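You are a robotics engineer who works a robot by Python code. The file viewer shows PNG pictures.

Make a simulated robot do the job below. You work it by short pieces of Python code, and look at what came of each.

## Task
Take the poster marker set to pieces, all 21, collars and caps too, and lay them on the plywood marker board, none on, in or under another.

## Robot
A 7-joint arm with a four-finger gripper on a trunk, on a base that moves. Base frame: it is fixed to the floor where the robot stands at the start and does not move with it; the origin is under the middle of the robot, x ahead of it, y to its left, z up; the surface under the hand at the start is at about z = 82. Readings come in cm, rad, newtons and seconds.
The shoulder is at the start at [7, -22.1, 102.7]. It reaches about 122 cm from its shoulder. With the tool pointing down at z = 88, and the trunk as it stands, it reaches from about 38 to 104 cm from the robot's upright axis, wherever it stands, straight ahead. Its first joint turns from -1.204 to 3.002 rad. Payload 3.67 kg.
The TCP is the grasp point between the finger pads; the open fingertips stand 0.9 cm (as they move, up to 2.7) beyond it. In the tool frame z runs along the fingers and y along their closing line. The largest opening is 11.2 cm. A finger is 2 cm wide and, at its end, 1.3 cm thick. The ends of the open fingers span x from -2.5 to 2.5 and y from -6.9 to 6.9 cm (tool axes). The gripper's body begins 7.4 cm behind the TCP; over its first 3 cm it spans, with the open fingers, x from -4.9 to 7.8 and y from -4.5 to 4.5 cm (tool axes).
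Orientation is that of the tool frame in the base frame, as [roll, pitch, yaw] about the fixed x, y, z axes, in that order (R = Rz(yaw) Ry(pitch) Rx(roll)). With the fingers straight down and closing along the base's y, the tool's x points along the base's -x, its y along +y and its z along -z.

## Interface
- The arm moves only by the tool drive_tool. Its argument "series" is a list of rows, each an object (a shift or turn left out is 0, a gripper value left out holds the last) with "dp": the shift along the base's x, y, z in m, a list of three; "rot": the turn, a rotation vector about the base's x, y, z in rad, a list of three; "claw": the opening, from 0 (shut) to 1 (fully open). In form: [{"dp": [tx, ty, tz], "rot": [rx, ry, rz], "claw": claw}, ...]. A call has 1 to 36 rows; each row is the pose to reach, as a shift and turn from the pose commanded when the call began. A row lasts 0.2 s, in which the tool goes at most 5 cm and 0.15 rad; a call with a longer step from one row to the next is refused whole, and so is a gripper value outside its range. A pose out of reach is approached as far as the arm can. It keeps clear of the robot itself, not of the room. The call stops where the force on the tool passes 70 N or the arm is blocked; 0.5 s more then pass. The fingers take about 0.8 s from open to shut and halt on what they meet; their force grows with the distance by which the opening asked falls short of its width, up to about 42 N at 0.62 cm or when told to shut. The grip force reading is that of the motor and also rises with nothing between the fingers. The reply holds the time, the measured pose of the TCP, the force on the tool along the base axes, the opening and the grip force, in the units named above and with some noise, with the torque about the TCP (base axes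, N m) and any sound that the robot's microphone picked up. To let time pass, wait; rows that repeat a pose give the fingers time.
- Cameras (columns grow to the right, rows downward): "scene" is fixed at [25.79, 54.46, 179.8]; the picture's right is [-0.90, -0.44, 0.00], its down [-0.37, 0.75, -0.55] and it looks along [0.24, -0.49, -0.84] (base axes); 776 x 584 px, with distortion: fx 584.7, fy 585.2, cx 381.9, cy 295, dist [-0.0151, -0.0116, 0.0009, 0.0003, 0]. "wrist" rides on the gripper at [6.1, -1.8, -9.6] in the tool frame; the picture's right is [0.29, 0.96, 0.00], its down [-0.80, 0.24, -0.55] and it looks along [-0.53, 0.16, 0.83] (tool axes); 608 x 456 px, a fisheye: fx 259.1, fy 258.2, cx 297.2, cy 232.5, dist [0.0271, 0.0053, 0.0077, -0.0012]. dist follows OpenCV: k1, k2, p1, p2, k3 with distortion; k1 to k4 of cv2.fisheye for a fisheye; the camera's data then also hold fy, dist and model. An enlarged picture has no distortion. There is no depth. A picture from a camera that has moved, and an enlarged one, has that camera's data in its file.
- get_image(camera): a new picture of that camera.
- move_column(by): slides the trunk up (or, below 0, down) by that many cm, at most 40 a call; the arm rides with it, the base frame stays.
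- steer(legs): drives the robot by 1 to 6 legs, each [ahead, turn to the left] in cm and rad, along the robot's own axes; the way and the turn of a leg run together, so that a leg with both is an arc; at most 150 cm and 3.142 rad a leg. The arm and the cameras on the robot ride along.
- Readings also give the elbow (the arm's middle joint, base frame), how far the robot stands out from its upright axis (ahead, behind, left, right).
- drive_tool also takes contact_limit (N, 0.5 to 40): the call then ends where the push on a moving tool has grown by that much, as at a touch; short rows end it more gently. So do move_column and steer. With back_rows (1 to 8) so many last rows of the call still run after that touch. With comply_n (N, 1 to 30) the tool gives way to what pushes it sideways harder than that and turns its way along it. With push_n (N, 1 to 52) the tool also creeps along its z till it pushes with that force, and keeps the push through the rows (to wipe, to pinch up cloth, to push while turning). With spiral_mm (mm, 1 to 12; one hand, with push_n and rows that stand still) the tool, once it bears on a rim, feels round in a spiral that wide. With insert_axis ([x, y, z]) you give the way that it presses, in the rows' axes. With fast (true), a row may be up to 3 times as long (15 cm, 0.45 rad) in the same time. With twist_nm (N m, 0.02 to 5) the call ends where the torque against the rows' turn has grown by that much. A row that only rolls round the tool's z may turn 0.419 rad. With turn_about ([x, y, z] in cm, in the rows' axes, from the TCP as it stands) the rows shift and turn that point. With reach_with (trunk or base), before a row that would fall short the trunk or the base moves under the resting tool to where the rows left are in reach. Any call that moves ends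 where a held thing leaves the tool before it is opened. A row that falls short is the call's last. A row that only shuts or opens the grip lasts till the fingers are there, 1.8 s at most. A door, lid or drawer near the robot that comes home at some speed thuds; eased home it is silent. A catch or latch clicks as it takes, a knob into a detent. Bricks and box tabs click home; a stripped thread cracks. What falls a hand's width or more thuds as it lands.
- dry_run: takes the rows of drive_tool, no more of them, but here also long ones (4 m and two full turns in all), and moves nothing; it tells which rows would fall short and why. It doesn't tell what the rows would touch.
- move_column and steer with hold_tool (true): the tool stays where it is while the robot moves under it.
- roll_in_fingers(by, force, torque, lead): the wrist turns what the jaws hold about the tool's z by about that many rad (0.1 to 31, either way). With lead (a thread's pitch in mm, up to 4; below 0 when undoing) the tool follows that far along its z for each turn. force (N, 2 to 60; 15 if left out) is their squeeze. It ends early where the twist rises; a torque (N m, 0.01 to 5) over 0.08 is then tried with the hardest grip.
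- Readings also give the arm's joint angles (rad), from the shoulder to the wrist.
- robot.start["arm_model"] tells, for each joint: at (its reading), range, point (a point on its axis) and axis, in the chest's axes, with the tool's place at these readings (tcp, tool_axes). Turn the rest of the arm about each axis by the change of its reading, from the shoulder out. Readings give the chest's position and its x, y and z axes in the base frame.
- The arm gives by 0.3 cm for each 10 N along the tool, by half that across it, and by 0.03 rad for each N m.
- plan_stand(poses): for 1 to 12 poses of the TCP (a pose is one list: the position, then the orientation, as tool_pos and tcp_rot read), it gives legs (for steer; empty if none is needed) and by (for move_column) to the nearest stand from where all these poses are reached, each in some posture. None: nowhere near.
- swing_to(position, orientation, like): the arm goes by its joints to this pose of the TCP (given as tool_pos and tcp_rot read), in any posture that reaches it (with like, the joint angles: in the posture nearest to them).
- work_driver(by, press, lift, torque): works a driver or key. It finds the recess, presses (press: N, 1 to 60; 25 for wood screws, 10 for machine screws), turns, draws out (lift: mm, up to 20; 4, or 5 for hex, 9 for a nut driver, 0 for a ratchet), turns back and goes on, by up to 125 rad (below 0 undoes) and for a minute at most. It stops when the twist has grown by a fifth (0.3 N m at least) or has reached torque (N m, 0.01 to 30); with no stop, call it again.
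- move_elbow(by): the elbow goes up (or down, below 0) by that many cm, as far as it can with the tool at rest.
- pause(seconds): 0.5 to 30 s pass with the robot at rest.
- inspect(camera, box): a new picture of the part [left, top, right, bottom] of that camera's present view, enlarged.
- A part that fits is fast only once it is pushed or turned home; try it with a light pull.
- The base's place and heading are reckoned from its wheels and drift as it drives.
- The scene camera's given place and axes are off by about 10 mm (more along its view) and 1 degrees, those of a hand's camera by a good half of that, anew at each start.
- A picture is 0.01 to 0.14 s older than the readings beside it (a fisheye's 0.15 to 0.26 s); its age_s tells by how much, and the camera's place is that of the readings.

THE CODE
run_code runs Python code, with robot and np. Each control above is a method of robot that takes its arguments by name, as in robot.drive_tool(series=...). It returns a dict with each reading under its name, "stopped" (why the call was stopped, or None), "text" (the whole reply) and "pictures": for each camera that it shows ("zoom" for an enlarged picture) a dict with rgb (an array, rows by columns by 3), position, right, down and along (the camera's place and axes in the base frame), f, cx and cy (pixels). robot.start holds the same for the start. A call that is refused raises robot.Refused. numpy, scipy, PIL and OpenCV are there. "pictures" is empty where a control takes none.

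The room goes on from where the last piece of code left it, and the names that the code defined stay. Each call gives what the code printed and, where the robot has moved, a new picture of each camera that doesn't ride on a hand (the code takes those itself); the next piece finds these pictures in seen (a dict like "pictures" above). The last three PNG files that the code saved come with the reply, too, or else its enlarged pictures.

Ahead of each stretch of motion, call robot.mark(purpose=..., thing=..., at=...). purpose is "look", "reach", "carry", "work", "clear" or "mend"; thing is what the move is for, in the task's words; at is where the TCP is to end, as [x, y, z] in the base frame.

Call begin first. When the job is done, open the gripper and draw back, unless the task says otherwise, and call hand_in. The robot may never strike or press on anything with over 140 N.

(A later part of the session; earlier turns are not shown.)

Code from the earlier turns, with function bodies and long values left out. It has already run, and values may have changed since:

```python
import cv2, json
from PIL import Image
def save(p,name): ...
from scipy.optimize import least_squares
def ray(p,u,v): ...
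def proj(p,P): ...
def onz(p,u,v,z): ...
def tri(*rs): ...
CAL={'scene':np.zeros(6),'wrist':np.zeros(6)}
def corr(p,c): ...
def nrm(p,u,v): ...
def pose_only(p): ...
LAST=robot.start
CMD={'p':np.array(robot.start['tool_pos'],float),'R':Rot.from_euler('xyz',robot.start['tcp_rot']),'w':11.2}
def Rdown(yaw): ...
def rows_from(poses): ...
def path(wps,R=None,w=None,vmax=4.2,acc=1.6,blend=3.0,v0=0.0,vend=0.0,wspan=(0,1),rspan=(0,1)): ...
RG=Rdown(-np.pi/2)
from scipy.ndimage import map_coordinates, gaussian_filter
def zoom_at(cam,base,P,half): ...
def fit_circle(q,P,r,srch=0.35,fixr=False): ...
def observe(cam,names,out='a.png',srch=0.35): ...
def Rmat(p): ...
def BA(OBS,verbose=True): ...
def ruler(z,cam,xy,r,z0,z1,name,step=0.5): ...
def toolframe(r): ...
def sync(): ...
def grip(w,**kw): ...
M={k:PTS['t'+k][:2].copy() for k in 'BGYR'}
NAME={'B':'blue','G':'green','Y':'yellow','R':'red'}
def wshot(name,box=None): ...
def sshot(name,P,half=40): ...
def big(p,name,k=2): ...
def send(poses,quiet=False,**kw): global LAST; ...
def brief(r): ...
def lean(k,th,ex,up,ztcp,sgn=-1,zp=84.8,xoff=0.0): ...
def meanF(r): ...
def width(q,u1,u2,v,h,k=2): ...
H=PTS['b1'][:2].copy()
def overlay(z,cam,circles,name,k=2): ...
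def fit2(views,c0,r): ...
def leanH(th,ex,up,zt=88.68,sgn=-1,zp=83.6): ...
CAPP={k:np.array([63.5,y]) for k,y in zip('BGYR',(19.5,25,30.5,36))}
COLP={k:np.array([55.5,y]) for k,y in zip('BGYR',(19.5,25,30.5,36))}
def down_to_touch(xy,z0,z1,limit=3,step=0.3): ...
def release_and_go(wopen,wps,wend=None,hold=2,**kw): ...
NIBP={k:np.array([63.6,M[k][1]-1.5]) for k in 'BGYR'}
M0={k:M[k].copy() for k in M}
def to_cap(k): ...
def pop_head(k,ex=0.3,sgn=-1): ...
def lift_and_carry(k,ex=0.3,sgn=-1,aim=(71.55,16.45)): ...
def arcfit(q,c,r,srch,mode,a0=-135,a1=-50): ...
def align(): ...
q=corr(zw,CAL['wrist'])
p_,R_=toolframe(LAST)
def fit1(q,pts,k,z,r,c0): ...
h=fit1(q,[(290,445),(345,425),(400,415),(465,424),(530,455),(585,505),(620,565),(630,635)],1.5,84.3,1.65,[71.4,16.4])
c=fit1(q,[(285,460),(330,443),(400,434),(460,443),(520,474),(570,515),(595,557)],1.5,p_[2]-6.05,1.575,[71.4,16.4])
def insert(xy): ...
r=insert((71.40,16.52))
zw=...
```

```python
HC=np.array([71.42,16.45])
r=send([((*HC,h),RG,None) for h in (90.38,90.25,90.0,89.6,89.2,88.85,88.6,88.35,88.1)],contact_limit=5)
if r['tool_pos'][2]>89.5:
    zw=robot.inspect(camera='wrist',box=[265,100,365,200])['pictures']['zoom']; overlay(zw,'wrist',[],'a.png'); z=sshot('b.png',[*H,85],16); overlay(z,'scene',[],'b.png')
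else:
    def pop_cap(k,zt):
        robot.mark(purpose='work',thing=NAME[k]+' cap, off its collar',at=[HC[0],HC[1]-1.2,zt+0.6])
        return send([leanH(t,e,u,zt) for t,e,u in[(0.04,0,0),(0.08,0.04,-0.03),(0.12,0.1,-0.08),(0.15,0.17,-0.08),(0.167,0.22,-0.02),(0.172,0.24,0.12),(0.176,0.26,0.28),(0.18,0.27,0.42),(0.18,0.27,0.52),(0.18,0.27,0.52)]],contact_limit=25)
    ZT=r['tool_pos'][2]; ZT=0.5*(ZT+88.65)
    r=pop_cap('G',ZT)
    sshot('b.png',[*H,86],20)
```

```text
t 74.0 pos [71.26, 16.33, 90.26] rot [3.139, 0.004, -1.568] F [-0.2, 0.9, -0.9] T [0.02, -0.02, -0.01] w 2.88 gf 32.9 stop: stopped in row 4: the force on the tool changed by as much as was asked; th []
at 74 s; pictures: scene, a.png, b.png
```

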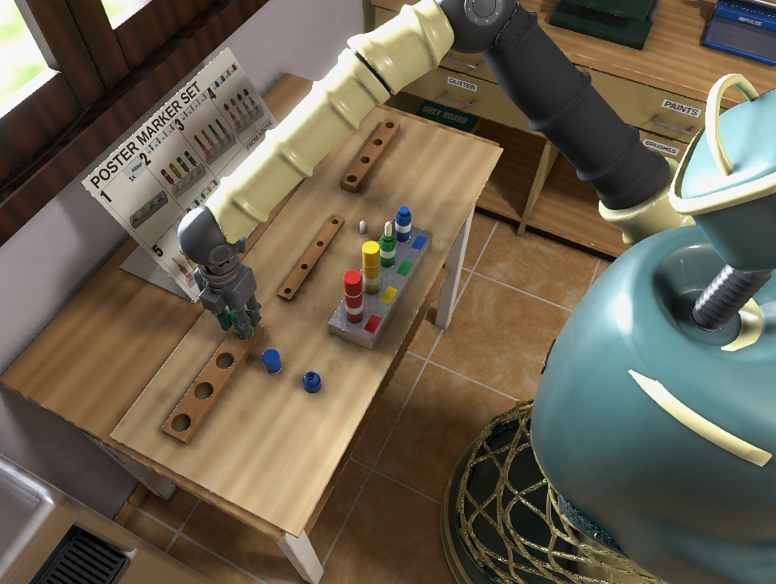

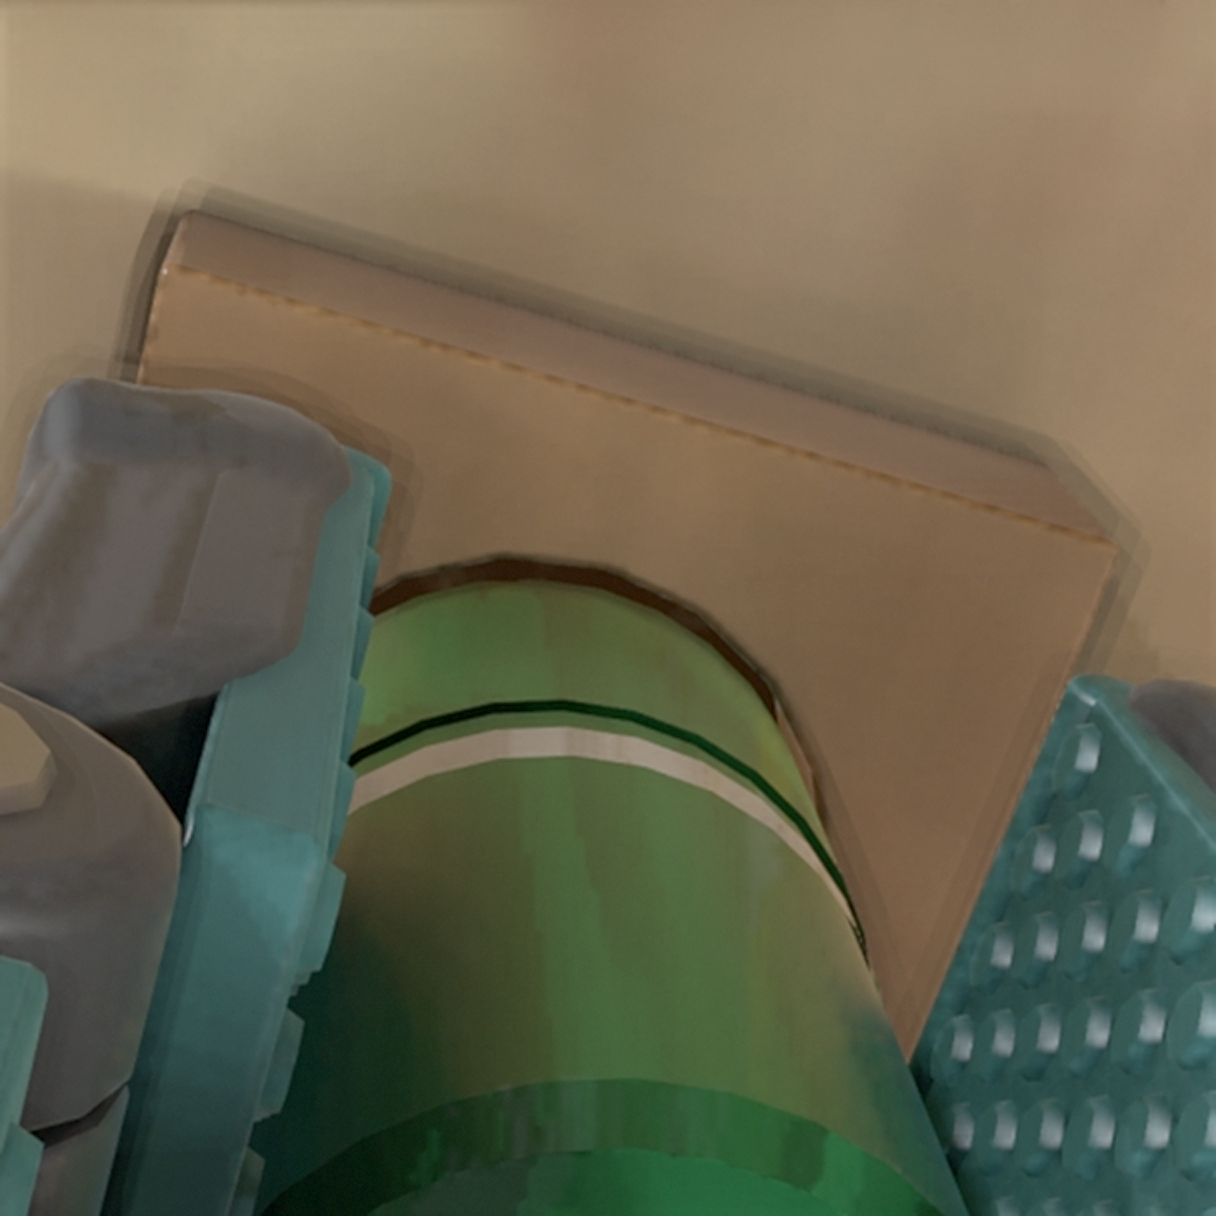

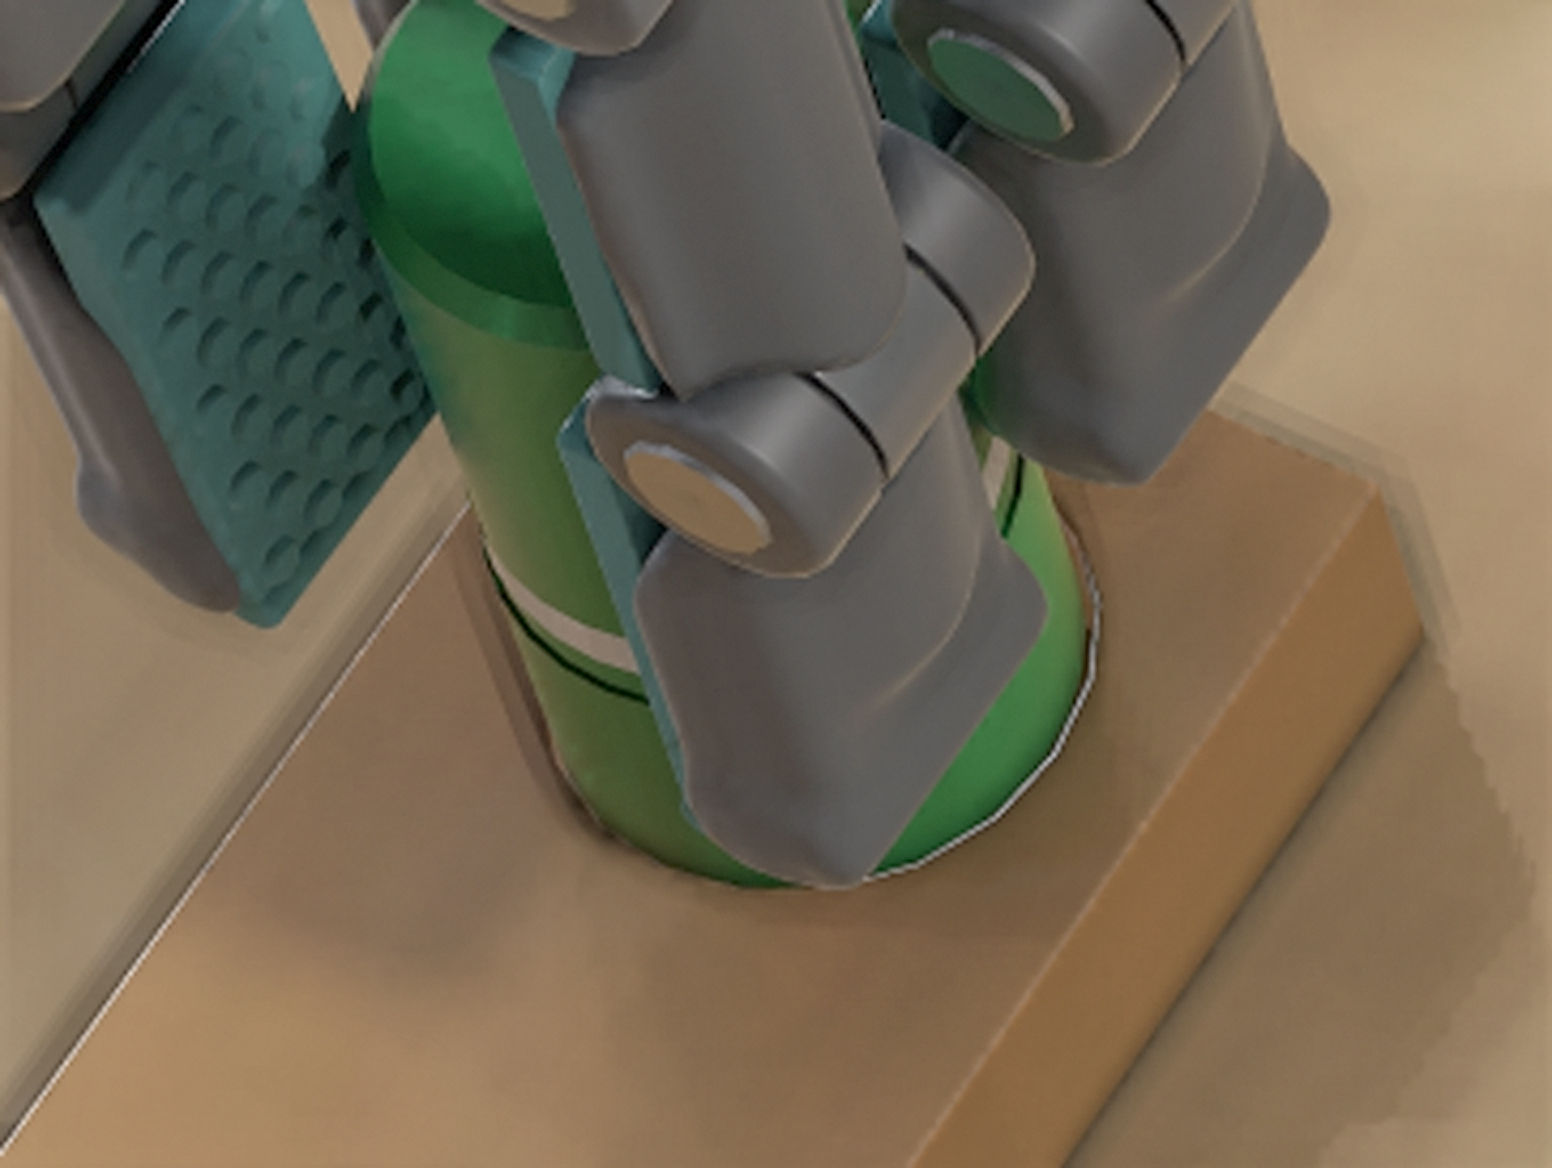

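```python
def pop_cap(k,zt):
    robot.mark(purpose='work',thing=NAME[k]+' cap, off its collar',at=[HC[0],HC[1]-1.2,zt+0.6])
    return send([leanH(t,e,u,zt) for t,e,u in[(0.04,0,0),(0.08,0.04,-0.03),(0.12,0.1,-0.08),(0.15,0.17,-0.08),(0.167,0.22,-0.02),(0.172,0.24,0.12),(0.176,0.26,0.28),(0.18,0.27,0.42),(0.18,0.27,0.52),(0.18,0.27,0.52)]],contact_limit=25)
HC=np.array([71.42,16.37])
r=send([((*HC,h),RG,None) for h in (90.33,90.2,90.0,89.6,89.2,88.85,88.6,88.35,88.1)],contact_limit=5)
if r['tool_pos'][2]>89.5:
    zw=robot.inspect(camera='wrist',box=[265,100,365,200])['pictures']['zoom']; overlay(zw,'wrist',[],'a.png'); z=sshot('b.png',[*H,85],16); overlay(z,'scene',[],'b.png')
else:
    ZT=0.5*(r['tool_pos'][2]+88.62); HC=np.array([71.42,16.43])
    r=pop_cap('G',ZT)
    sshot('b.png',[*H,86],20)
```

```text
t 75.3 pos [71.23, 16.35, 90.4] rot [3.139, 0.006, -1.568] F [0.7, 0.6, 1.8] T [0.04, 0.0, 0.0] w 2.88 gf 32.6 stop: stopped in row 4: the force on the tool changed by as much as was asked; th []
at 75 s; pictures: scene, a.png, b.png
```

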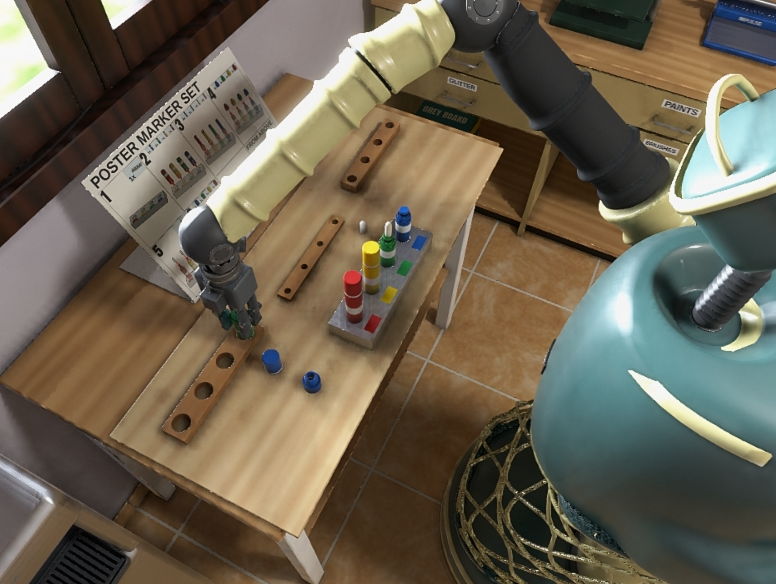

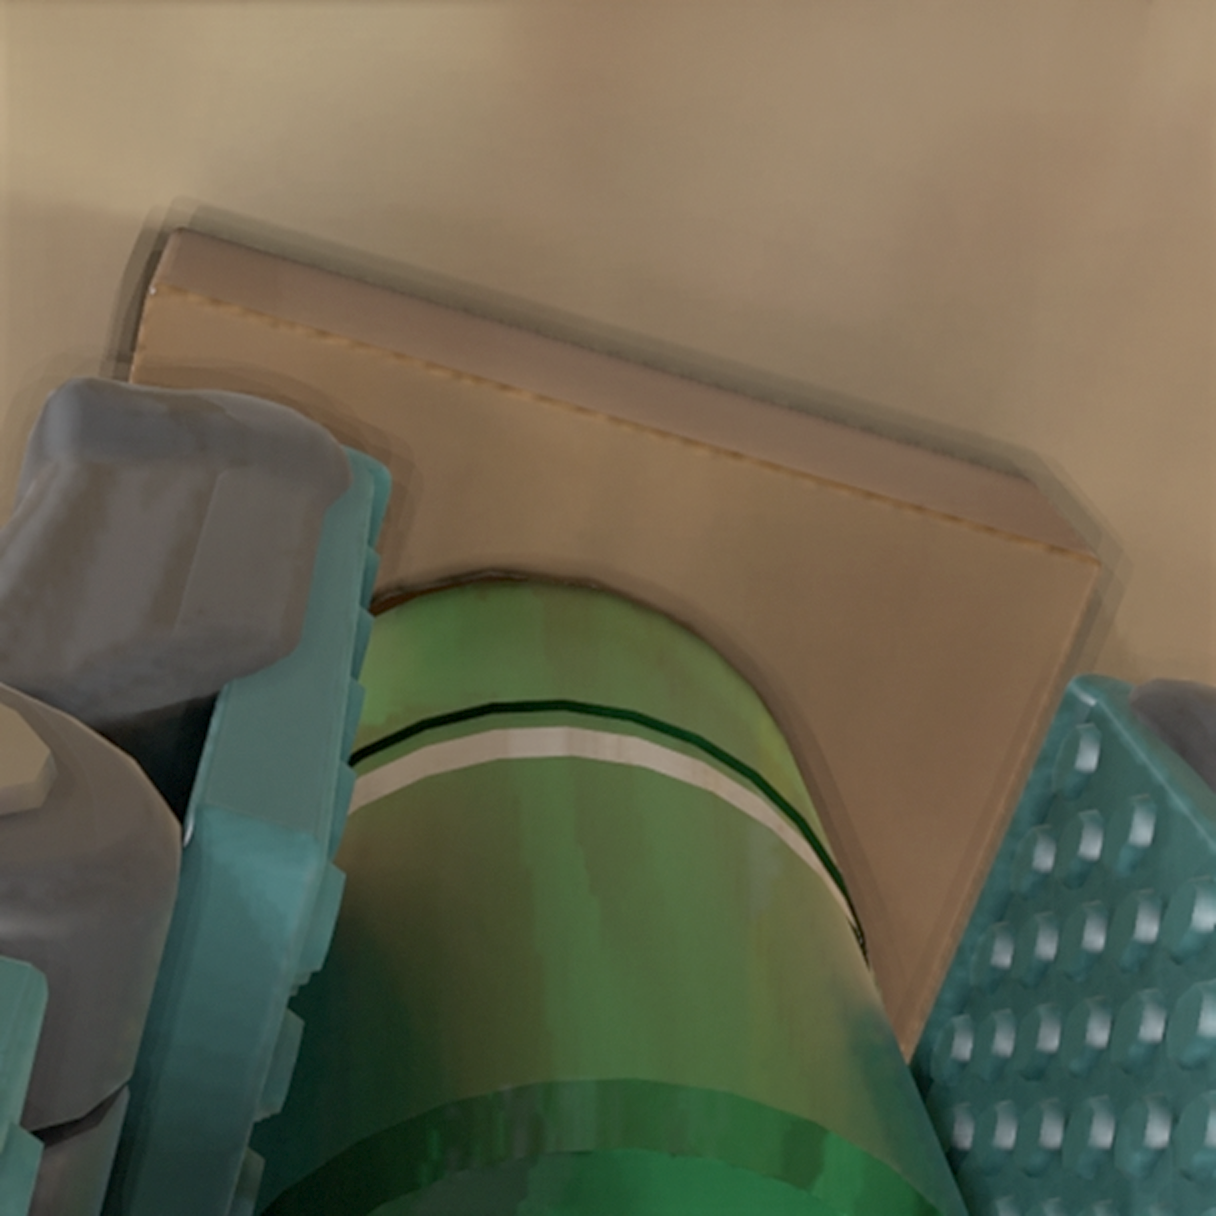

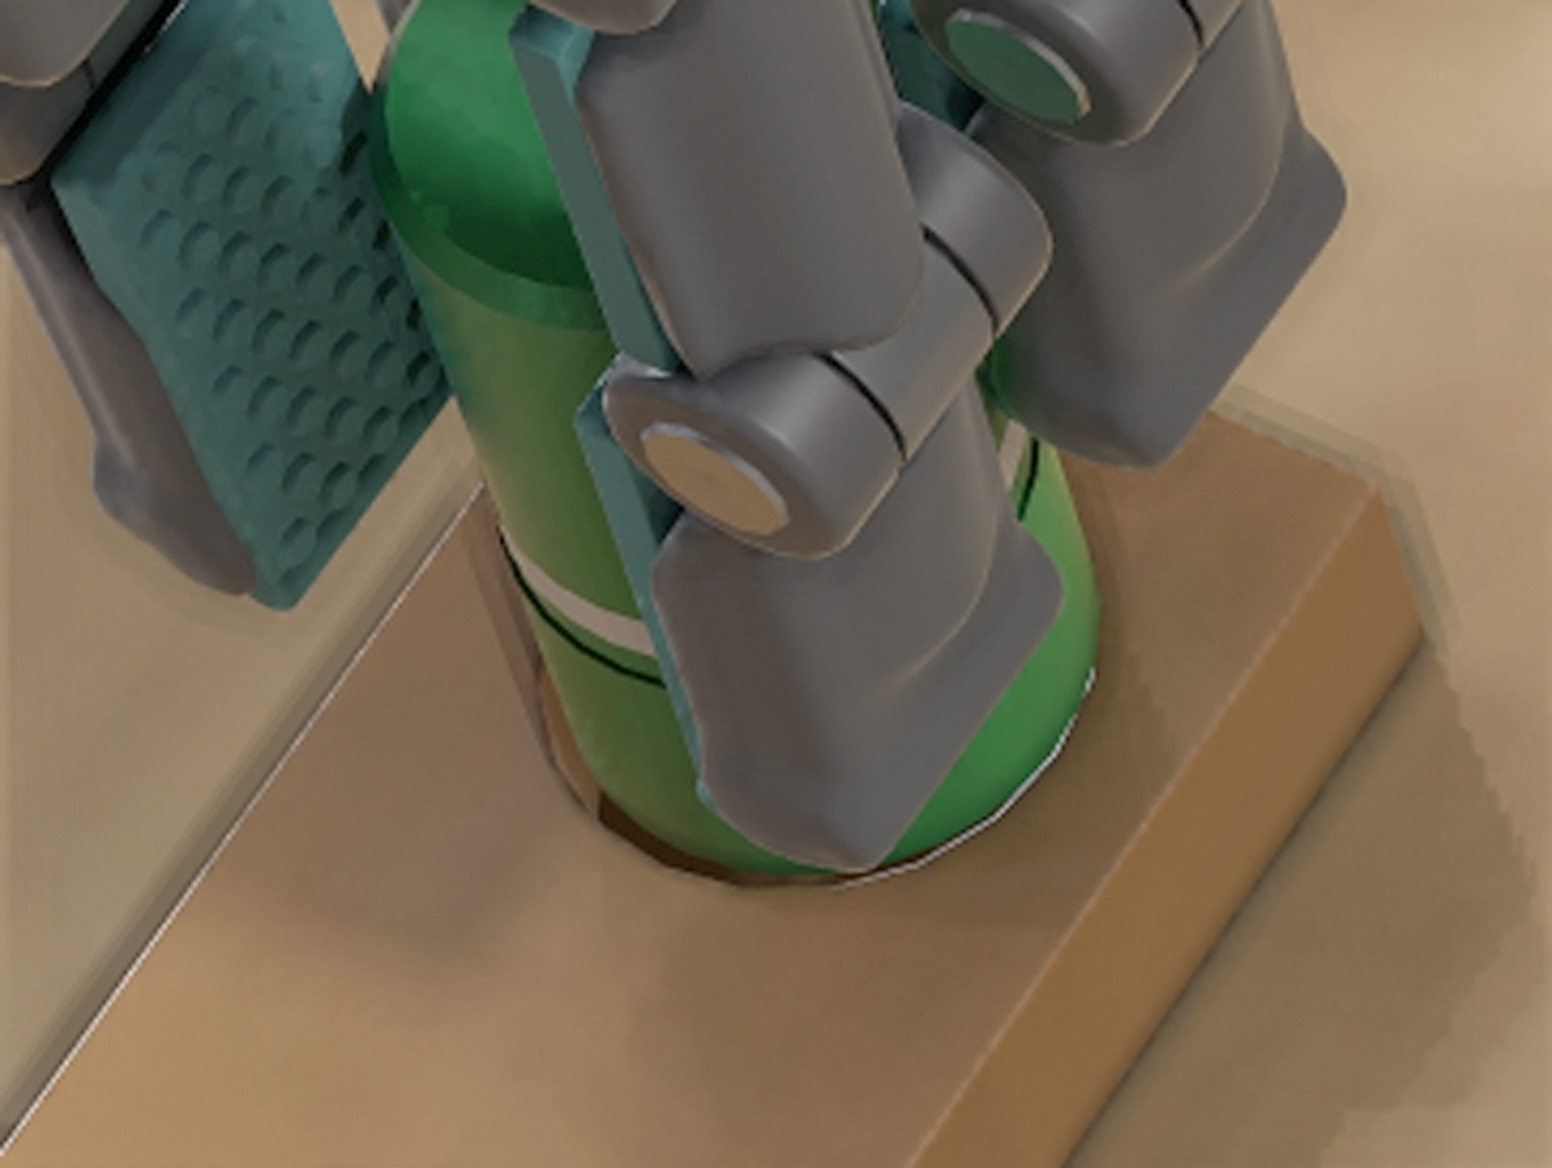

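```python
r=send([(CMD['p'],RG,None)]*2,push_n=7,spiral_mm=3)
print(r['text'])
sshot('b.png',[*H,86],20)
```

```text
t 79.7 pos [71.4, 16.26, 88.57] rot [3.131, -0.003, -1.568] F [-0.5, 0.1, 0.4] T [0.0, -0.06, -0.04] w 2.88 gf 32.7 stop: stopped in row 2: it sank and bears again, or is held from two sides; the c ['mean force: [-0.16, 0.71, 3.58]', 'the tool went since the first touch: [0.11, 0.07, -1.76]']
time: 79.7
tool_pos: [71.4, 16.26, 88.57]
tcp_rot: [3.131, -0.003, -1.568]
contact_force: [-0.5, 0.1, 0.4]
mean force: [-0.16, 0.71, 3.58]
wrist_torque: [0.0, -0.06, -0.04]
gripper_width: 2.88
grip_force: 32.7
joint angles: [2.272, -0.021, 0.812, 1.58, -0.696, -1.009, -0.538]
elbow: [48.13, -18.38, 134.24]
joints allow a turn about the tool's z of: [1.571, -2.793]
the tool went since the first touch: [0.11, 0.07, -1.76]
trunk travel left (down, up): [-47.5, 36.5]
robot x, y, heading: [0.2, 0.24, 0.001]
stands out: [78.1, 28.0, 30.0, 30.1]
chest position: [0.1, -0.03, 102.68]
chest axes: [[1.0, 0.0, -0.0002], [0.0, 1.0, 0.0003], [0.0002, -0.0003, 1.0]]
stopped in row 2: it sank and bears again, or is held from two sides; the commanded pose is now the measured one
at 80 s; pictures: scene, b.png
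```

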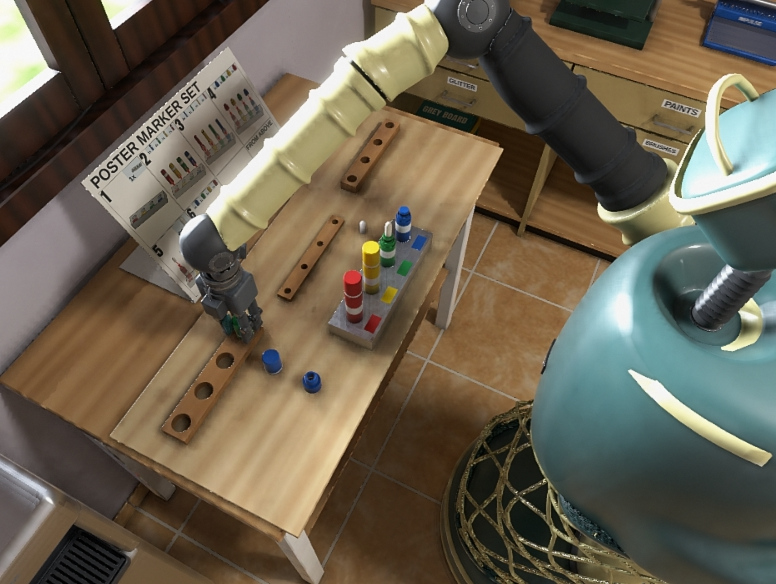

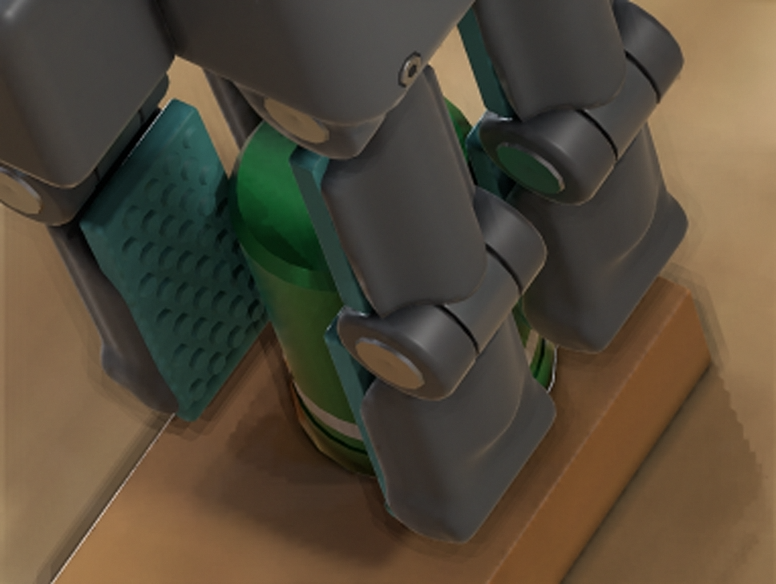

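```python
HC=np.array([71.36,16.31]); ZT=88.6
r=pop_cap('G',ZT)
sshot('b.png',[*H,86],20)
```

```text
t 81.9 pos [71.32, 15.51, 89.19] rot [3.139, 0.187, -1.574] F [0.6, 13.7, -4.8] T [0.25, -0.03, -0.02] w 2.91 gf 32.8 stop:  ['heard: pop']
at 82 s; pictures: scene, b.png
```

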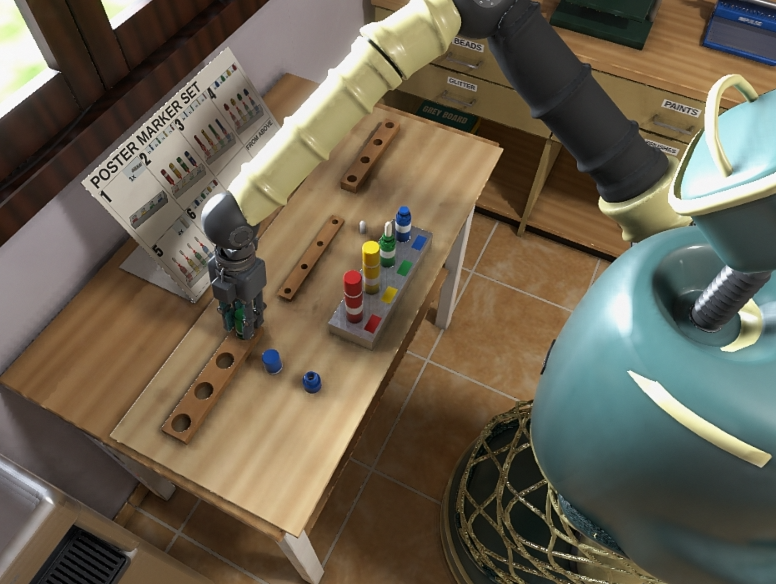

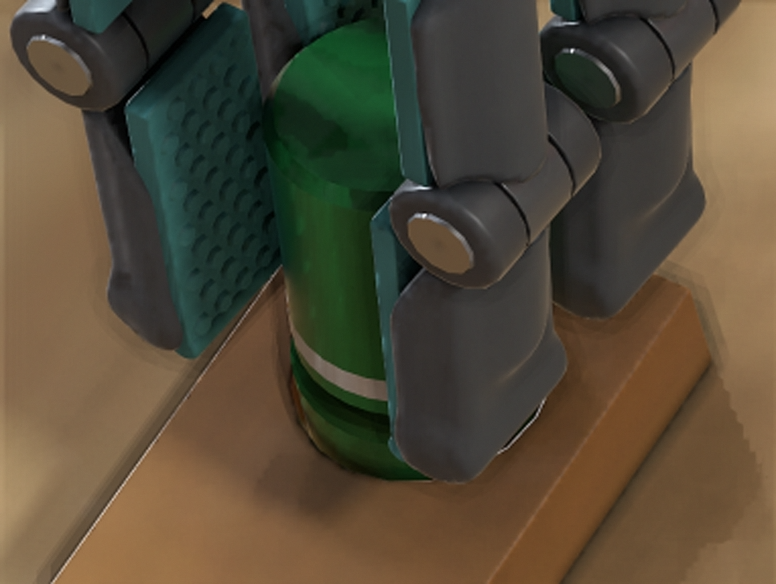

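```python
def cap_to_board(k,zt):
    robot.mark(purpose='carry',thing=NAME[k]+' cap',at=[*CAPP[k],86.5])
    ps=[leanH(t,e,u,zt) for t,e,u in[(0.14,0.15,0.57),(0.09,0.05,0.67),(0.04,0,0.87),(0,0,1.25),(0,0,1.9),(0,0,2.7)]]
    keep=dict(CMD); CMD['p']=ps[-1][0]; CMD['R']=RG
    ps+=path([(*HC,93.0),(*CAPP[k],92.8),(*CAPP[k],87.2)],R=RG,blend=[1.2,2.2],v0=0.8)
    CMD.update(keep)
    send(ps)
    return down_to_touch(CAPP[k],87.2,85.9)
r=cap_to_board('G',ZT)
sshot('b.png',[67,21,85],45)
```

```text
t 85.1 pos [63.39, 25.21, 87.07] rot [3.141, 0.001, -1.573] F [0.0, 0.1, 0.8] T [0.01, 0.05, 0.0] w 2.91 gf 32.9 stop:  []
t 86.5 pos [63.53, 25.04, 86.44] rot [3.141, 0.001, -1.573] F [-0.5, -0.2, 0.5] T [0.01, -0.03, 0.02] w 2.91 gf 32.5 stop: stopped in row 4: the force on the tool changed by as much as was asked; th []
at 86 s; pictures: scene, b.png
```

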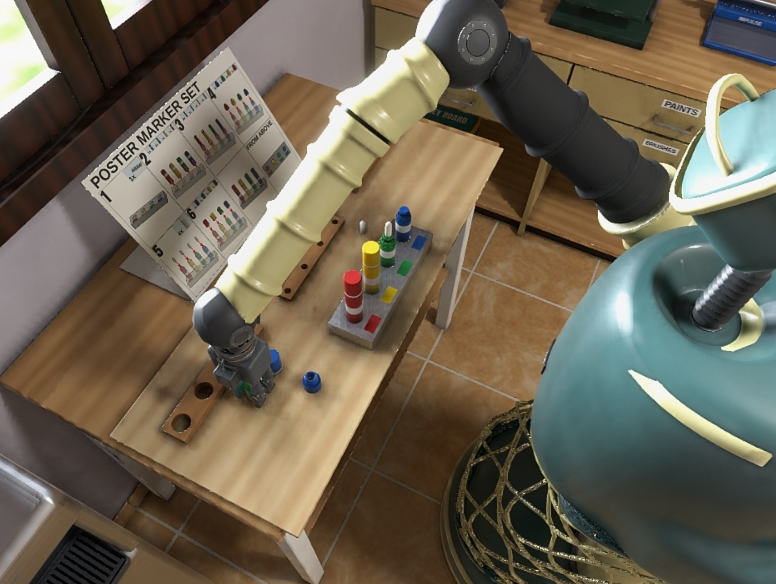

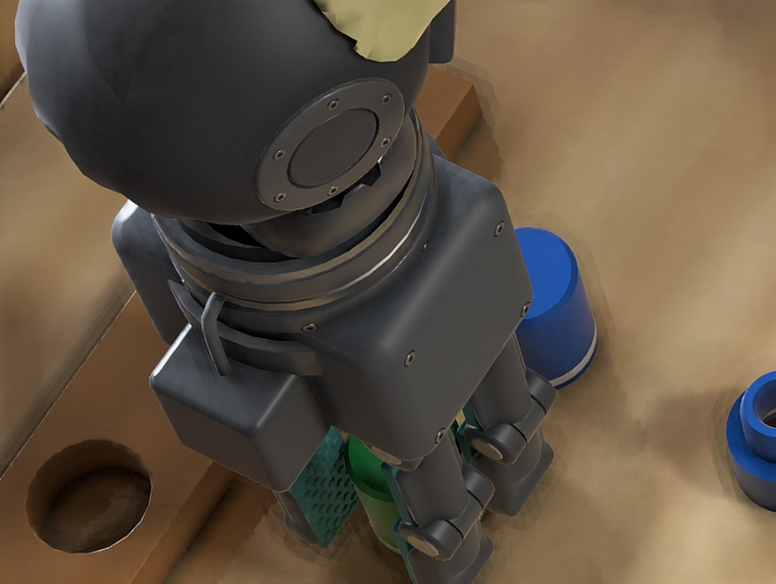

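```python
wshot('c.png')
def fetch_collar(k,hg):
    robot.mark(purpose='clear',thing=NAME[k]+' cap',at=[*CAPP[k],92])
    grip(4.4,quiet=True)
    robot.mark(purpose='reach',thing=NAME[k]+' collar',at=[*hg,87.75])
    send(path([(*CAPP[k],92.2),(*hg,92.2),(*hg,87.75)],R=RG,w=3.2,wspan=(0.5,1),blend=[1.8,2.4]))
    return grip(1.3)
HG=np.array([71.44,16.30])
r=fetch_collar('G',HG)
wshot('a.png',[245,90,385,260])
```

```text
t 89.1 pos [71.37, 16.4, 87.78] rot [-3.139, 0.002, -1.574] F [0.2, -0.7, 0.0] T [0.01, 0.0, -0.02] w 3.2 gf 0.0 stop:  []
t 90.2 pos [71.31, 16.49, 87.73] rot [-3.139, 0.002, -1.574] F [-0.3, -0.1, 1.3] T [0.0, -0.03, -0.01] w 1.81 gf 24.4 stop:  ['mean force: [0.02, 0.14, 0.47]']
at 90 s; pictures: scene, c.png, a.png
```

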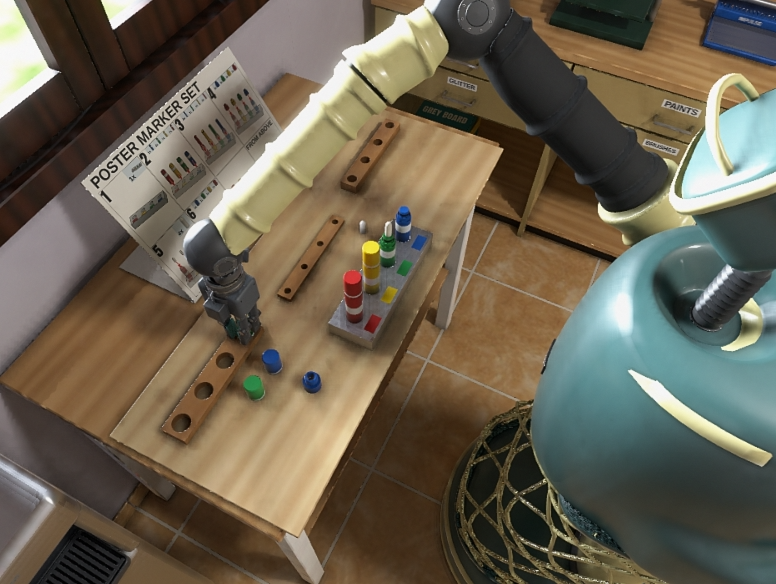

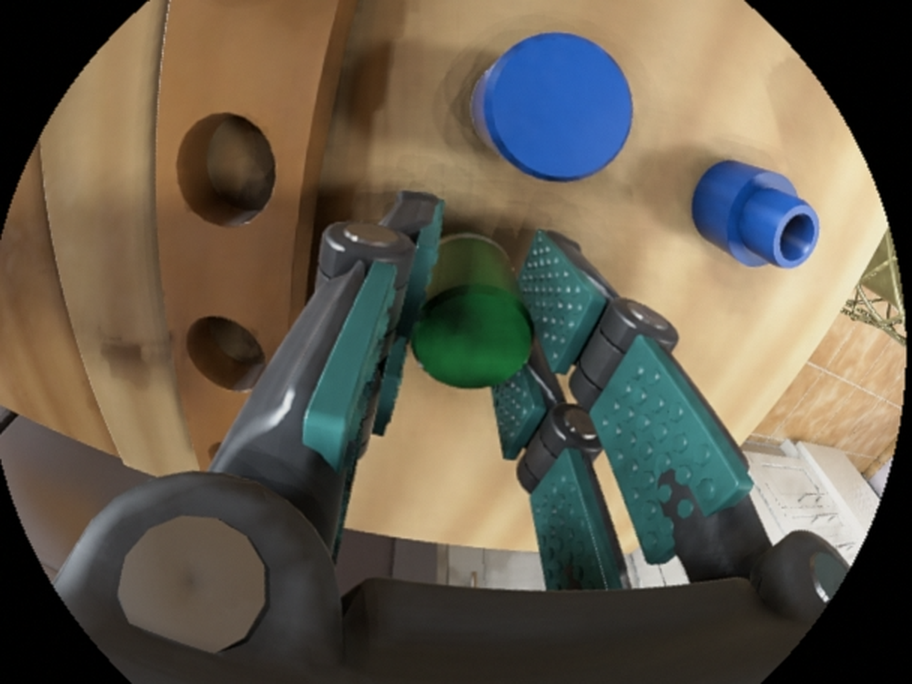

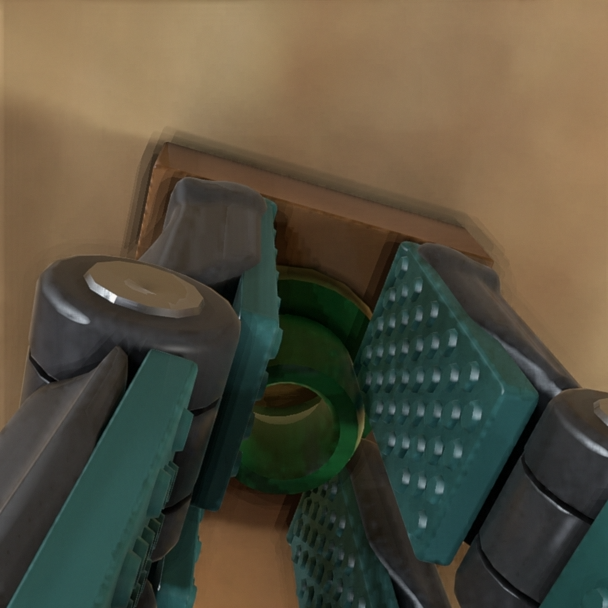

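```python
def find_nib(k):
    z=sshot('b.png',[*M0[k],96],16); q=corr(z,CAL['scene']); im=z['rgb'].astype(float)
    mn,mx=im.min(2),im.max(2); mask=((mn/(mx+1)>0.8)&(mx>110)).astype(np.uint8)
    mask=cv2.morphologyEx(mask,cv2.MORPH_OPEN,np.ones((5,5),np.uint8))
    n,lab=cv2.connectedComponents(mask); u,v=proj(q,[*M0[k],96.2])[0]; l=lab[int(v),int(u)]
    m=lab==l; ys,xs=np.nonzero(m); vb=ys.max()
    v1=int(proj(q,[*M0[k],95.0])[0][1]); row=np.nonzero(m[v1])[0]; uc=row.mean()
    # bottom of the silhouette lies 0.6 cm toward the camera from the axis
    ub=np.nonzero(m[vb-3])[0].mean(); B=onz(q,ub,vb+0.5,94.6); d=q['position'][:2]-B[:2]; d/=np.linalg.norm(d)
    c=B[:2]-0.58*d; s=onz(q,uc,v1,95.0)[:2]; nrm_=np.array([-d[1],d[0]]); c=c+nrm_*((s-c)@nrm_)
    overlay(z,'scene',[((*c,94.6),0.6,(255,0,255)),((*c,97.2),0.6,(255,0,0))],'b.png',1)
    print('nib',k,c,c-M0[k],'width px',len(row)); return c
NG=find_nib('G')
def collar_to_board(k,hg):
    robot.mark(purpose='carry',thing=NAME[k]+' collar',at=[*COLP[k],87.7])
    send(path([(*hg,93.7),(*COLP[k],93.7),(*COLP[k],88.4)],R=RG,blend=[2.8,2.6]))
    return down_to_touch(COLP[k],88.4,86.9)
r=collar_to_board('G',HG)
```

```text
nib G [54.43 -8.86] [-0.04 -0.11] width px 75
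t 92.6 pos [55.34, 25.16, 88.43] rot [-3.141, -0.002, -1.574] F [-0.4, 0.1, 0.3] T [0.01, 0.0, -0.01] w 1.81 gf 24.8 stop:  []
t 93.9 pos [55.48, 25.16, 87.75] rot [-3.141, -0.002, -1.574] F [-0.4, -0.3, 1.3] T [-0.03, -0.01, 0.0] w 1.81 gf 24.3 stop: stopped in row 4: the force on the tool changed by as much as was asked; th []
at 94 s; pictures: scene, b.png
```

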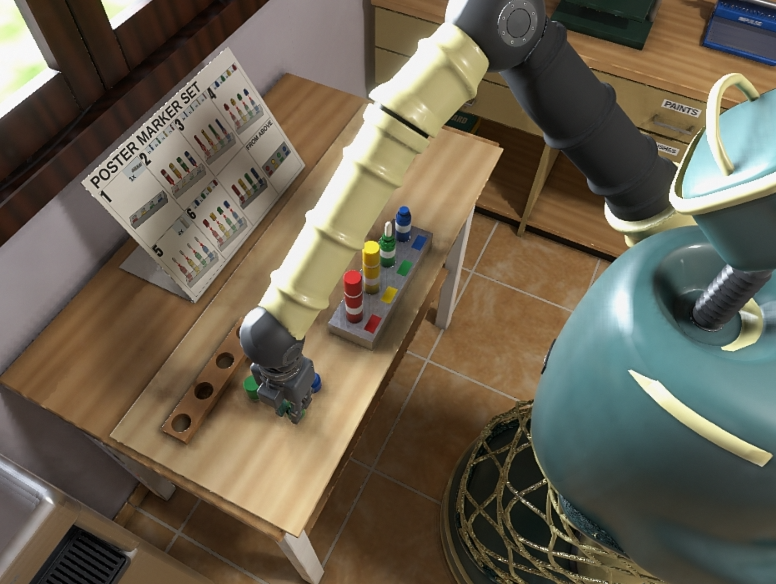

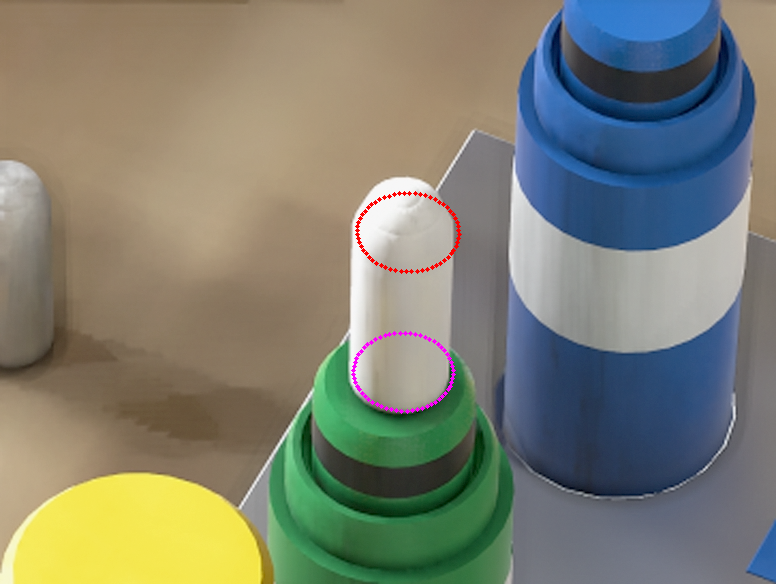

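```python
OFF=np.array([0.14,-0.1])
def fetch_nib(k,c):
    robot.mark(purpose='clear',thing=NAME[k]+' collar',at=[*COLP[k],92])
    grip(3.0,quiet=True)
    g=c+OFF+[0,-1.5]
    robot.mark(purpose='reach',thing=NAME[k]+' marker nib',at=[*g,98.05])
    send(path([(*COLP[k],104.4),(*g,104.4),(*g,98.05)],R=RG,blend=[8,2.8],acc=1.4))
    return send([(CMD['p'],RG,w) for w in (2.3,1.7,1.25,0.85,0.85,0.85)])
r=fetch_nib('G',NG+[0.04,0])
sshot('b.png',[*NG,97],26)
```

```text
t 98.3 pos [54.52, -10.28, 98.06] rot [-3.141, -0.002, -1.574] F [0.4, 0.2, 0.3] T [0.01, -0.03, -0.01] w 2.98 gf 0.1 stop:  []
t 99.9 pos [54.46, -10.32, 98.07] rot [-3.141, 0.0, -1.574] F [-0.2, 0.4, 0.0] T [0.01, -0.05, -0.02] w 1.19 gf 16.6 stop:  ['mean force: [0.0, 0.17, 0.18]']
at 100 s; pictures: scene, b.png
```

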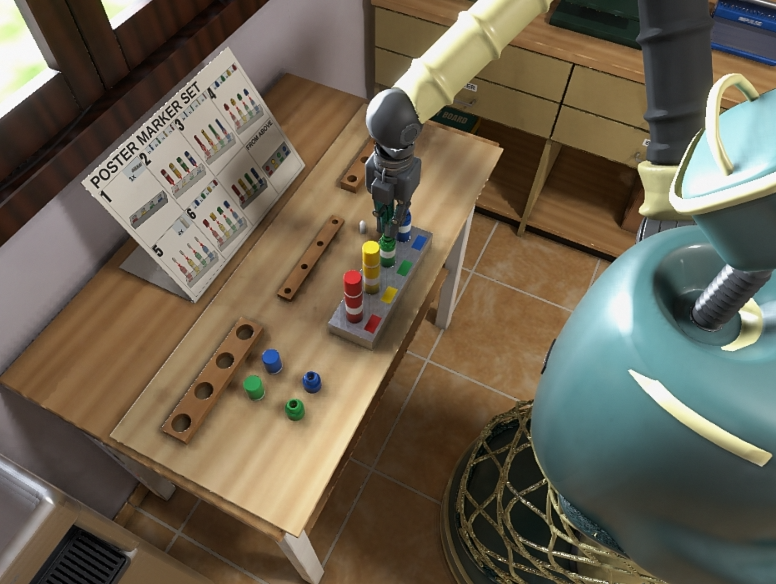

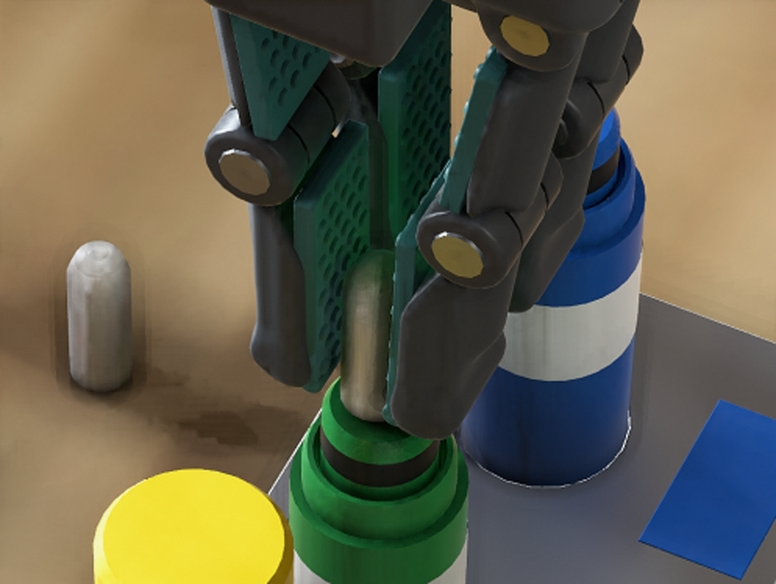

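```python
def nib_to_board(k):
    robot.mark(purpose='carry',thing=NAME[k]+' marker nib',at=[*NIBP[k],86.3])
    send(path([(*CMD['p'][:2],100.3),(*NIBP[k],100.3),(*NIBP[k],86.9)],R=RG,blend=[1.5,4.5]))
    r=down_to_touch(NIBP[k],86.9,85.6,limit=2,step=0.25)
    assert r['stopped'] and 86.0<r['tool_pos'][2]<86.6
    robot.mark(purpose='clear',thing=NAME[k]+' marker nib',at=[*NIBP[k],91])
    return send([(CMD['p'],RG,w) for w in (1.6,2.2,3.0)])
r=nib_to_board('G')
for k in 'YR': M[k]=M0[k]+[0.08,-0.04]
r=to_cap('Y')
sshot('b.png',[59,-6,91],50)
```

```text
t 102.2 pos [63.65, -10.14, 86.94] rot [-3.141, 0.0, -1.574] F [0.6, 0.0, 0.1] T [0.01, 0.01, -0.04] w 1.19 gf 16.2 stop:  []
t 103.5 pos [63.66, -10.24, 86.19] rot [3.141, 0.002, -1.574] F [0.2, -0.5, 1.3] T [0.03, 0.02, 0.02] w 1.19 gf 16.6 stop: stopped in row 4: the force on the tool changed by as much as was asked; th []
t 105.0 pos [63.51, -10.09, 86.3] rot [3.141, 0.002, -1.574] F [-0.2, 0.6, -0.6] T [0.03, 0.01, 0.02] w 3.03 gf 0.0 stop:  ['mean force: [-0.1, 0.04, 0.05]']
t 107.7 pos [54.49, -1.73, 98.56] rot [3.141, 0.0, -1.574] F [0.6, 0.3, -0.2] T [0.01, 0.04, -0.01] w 5.2 gf 0.0 stop:  []
t 108.8 pos [54.47, -1.68, 98.54] rot [3.141, 0.0, -1.574] F [-0.6, -0.2, 0.2] T [0.06, 0.0, -0.02] w 2.94 gf 41.1 stop:  ['mean force: [-0.42, 0.47, 0.1]']
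at 109 s; pictures: scene, b.png
```

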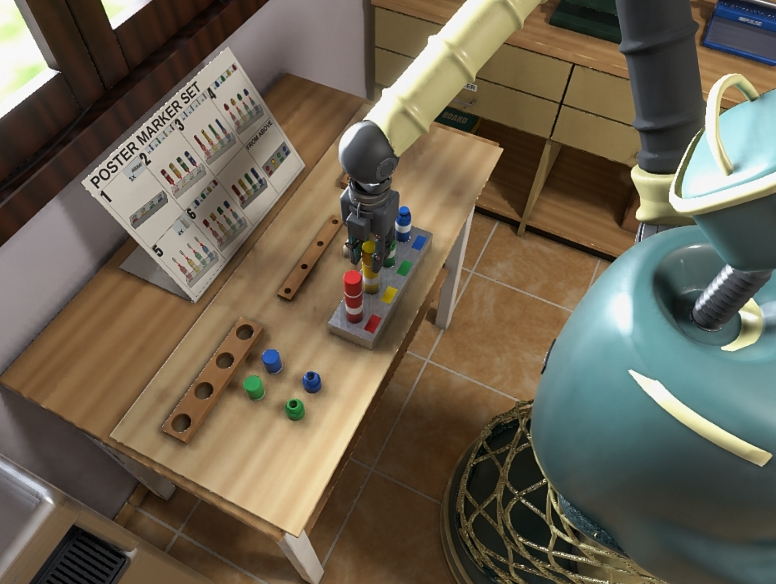

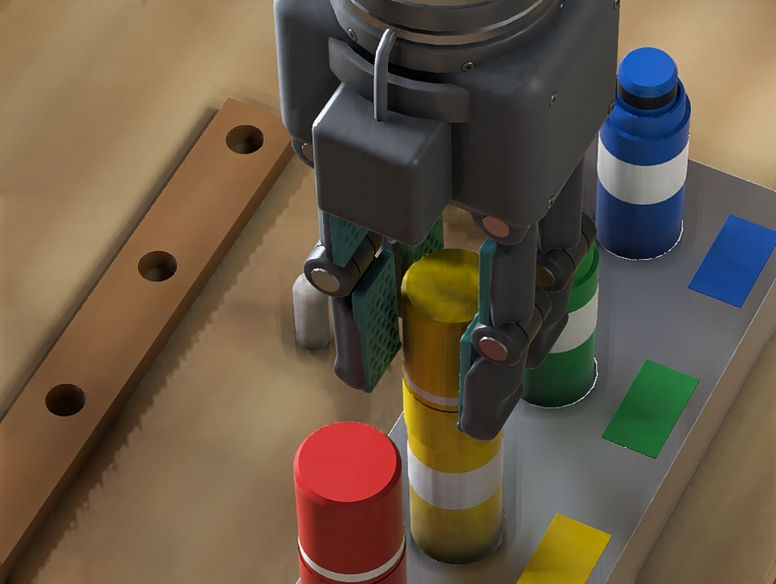

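```python
r=pop_head('Y')
sshot('b.png',[*M['Y'],93],32)
```

```text
t 110.8 pos [54.48, -2.96, 98.96] rot [-3.14, 0.074, -1.572] F [1.0, 2.8, -0.6] T [0.11, -0.02, 0.02] w 2.94 gf 40.1 stop:  ['heard: pop']
at 111 s; pictures: scene, b.png
```

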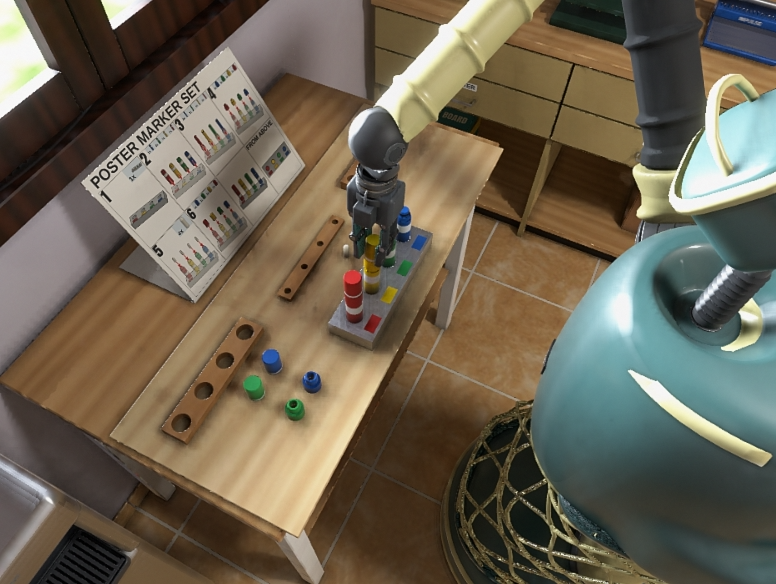

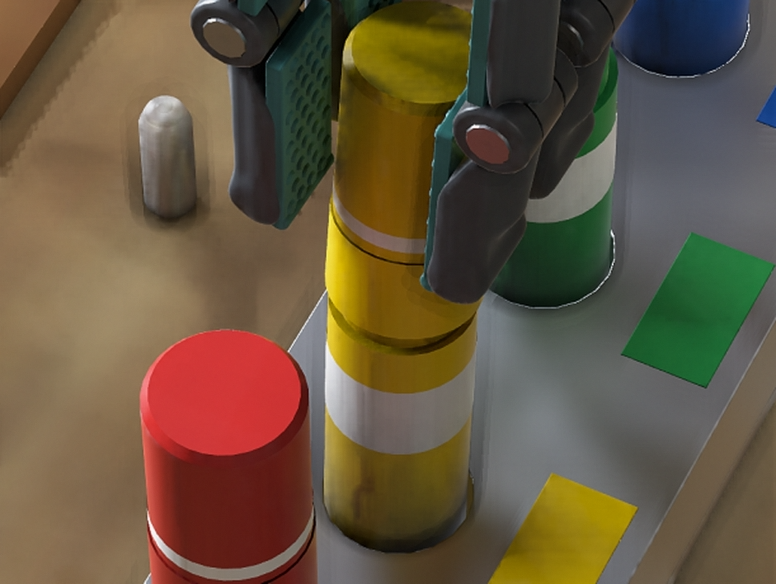

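```python
r=lift_and_carry('Y',aim=(71.33,16.42))
zw=robot.inspect(camera='wrist',box=[265,100,365,200])['pictures']['zoom']; overlay(zw,'wrist',[],'a.png',2)
NY=find_nib('Y')
```

```text
t 115.6 pos [71.34, 16.57, 90.9] rot [-3.14, -0.001, -1.572] F [-1.2, -0.7, 0.1] T [0.01, -0.01, 0.05] w 2.94 gf 41.0 stop:  []
nib Y [52.97  0.28] [-1.44  2.04] width px 123
at 116 s; pictures: scene, a.png, b.png
```

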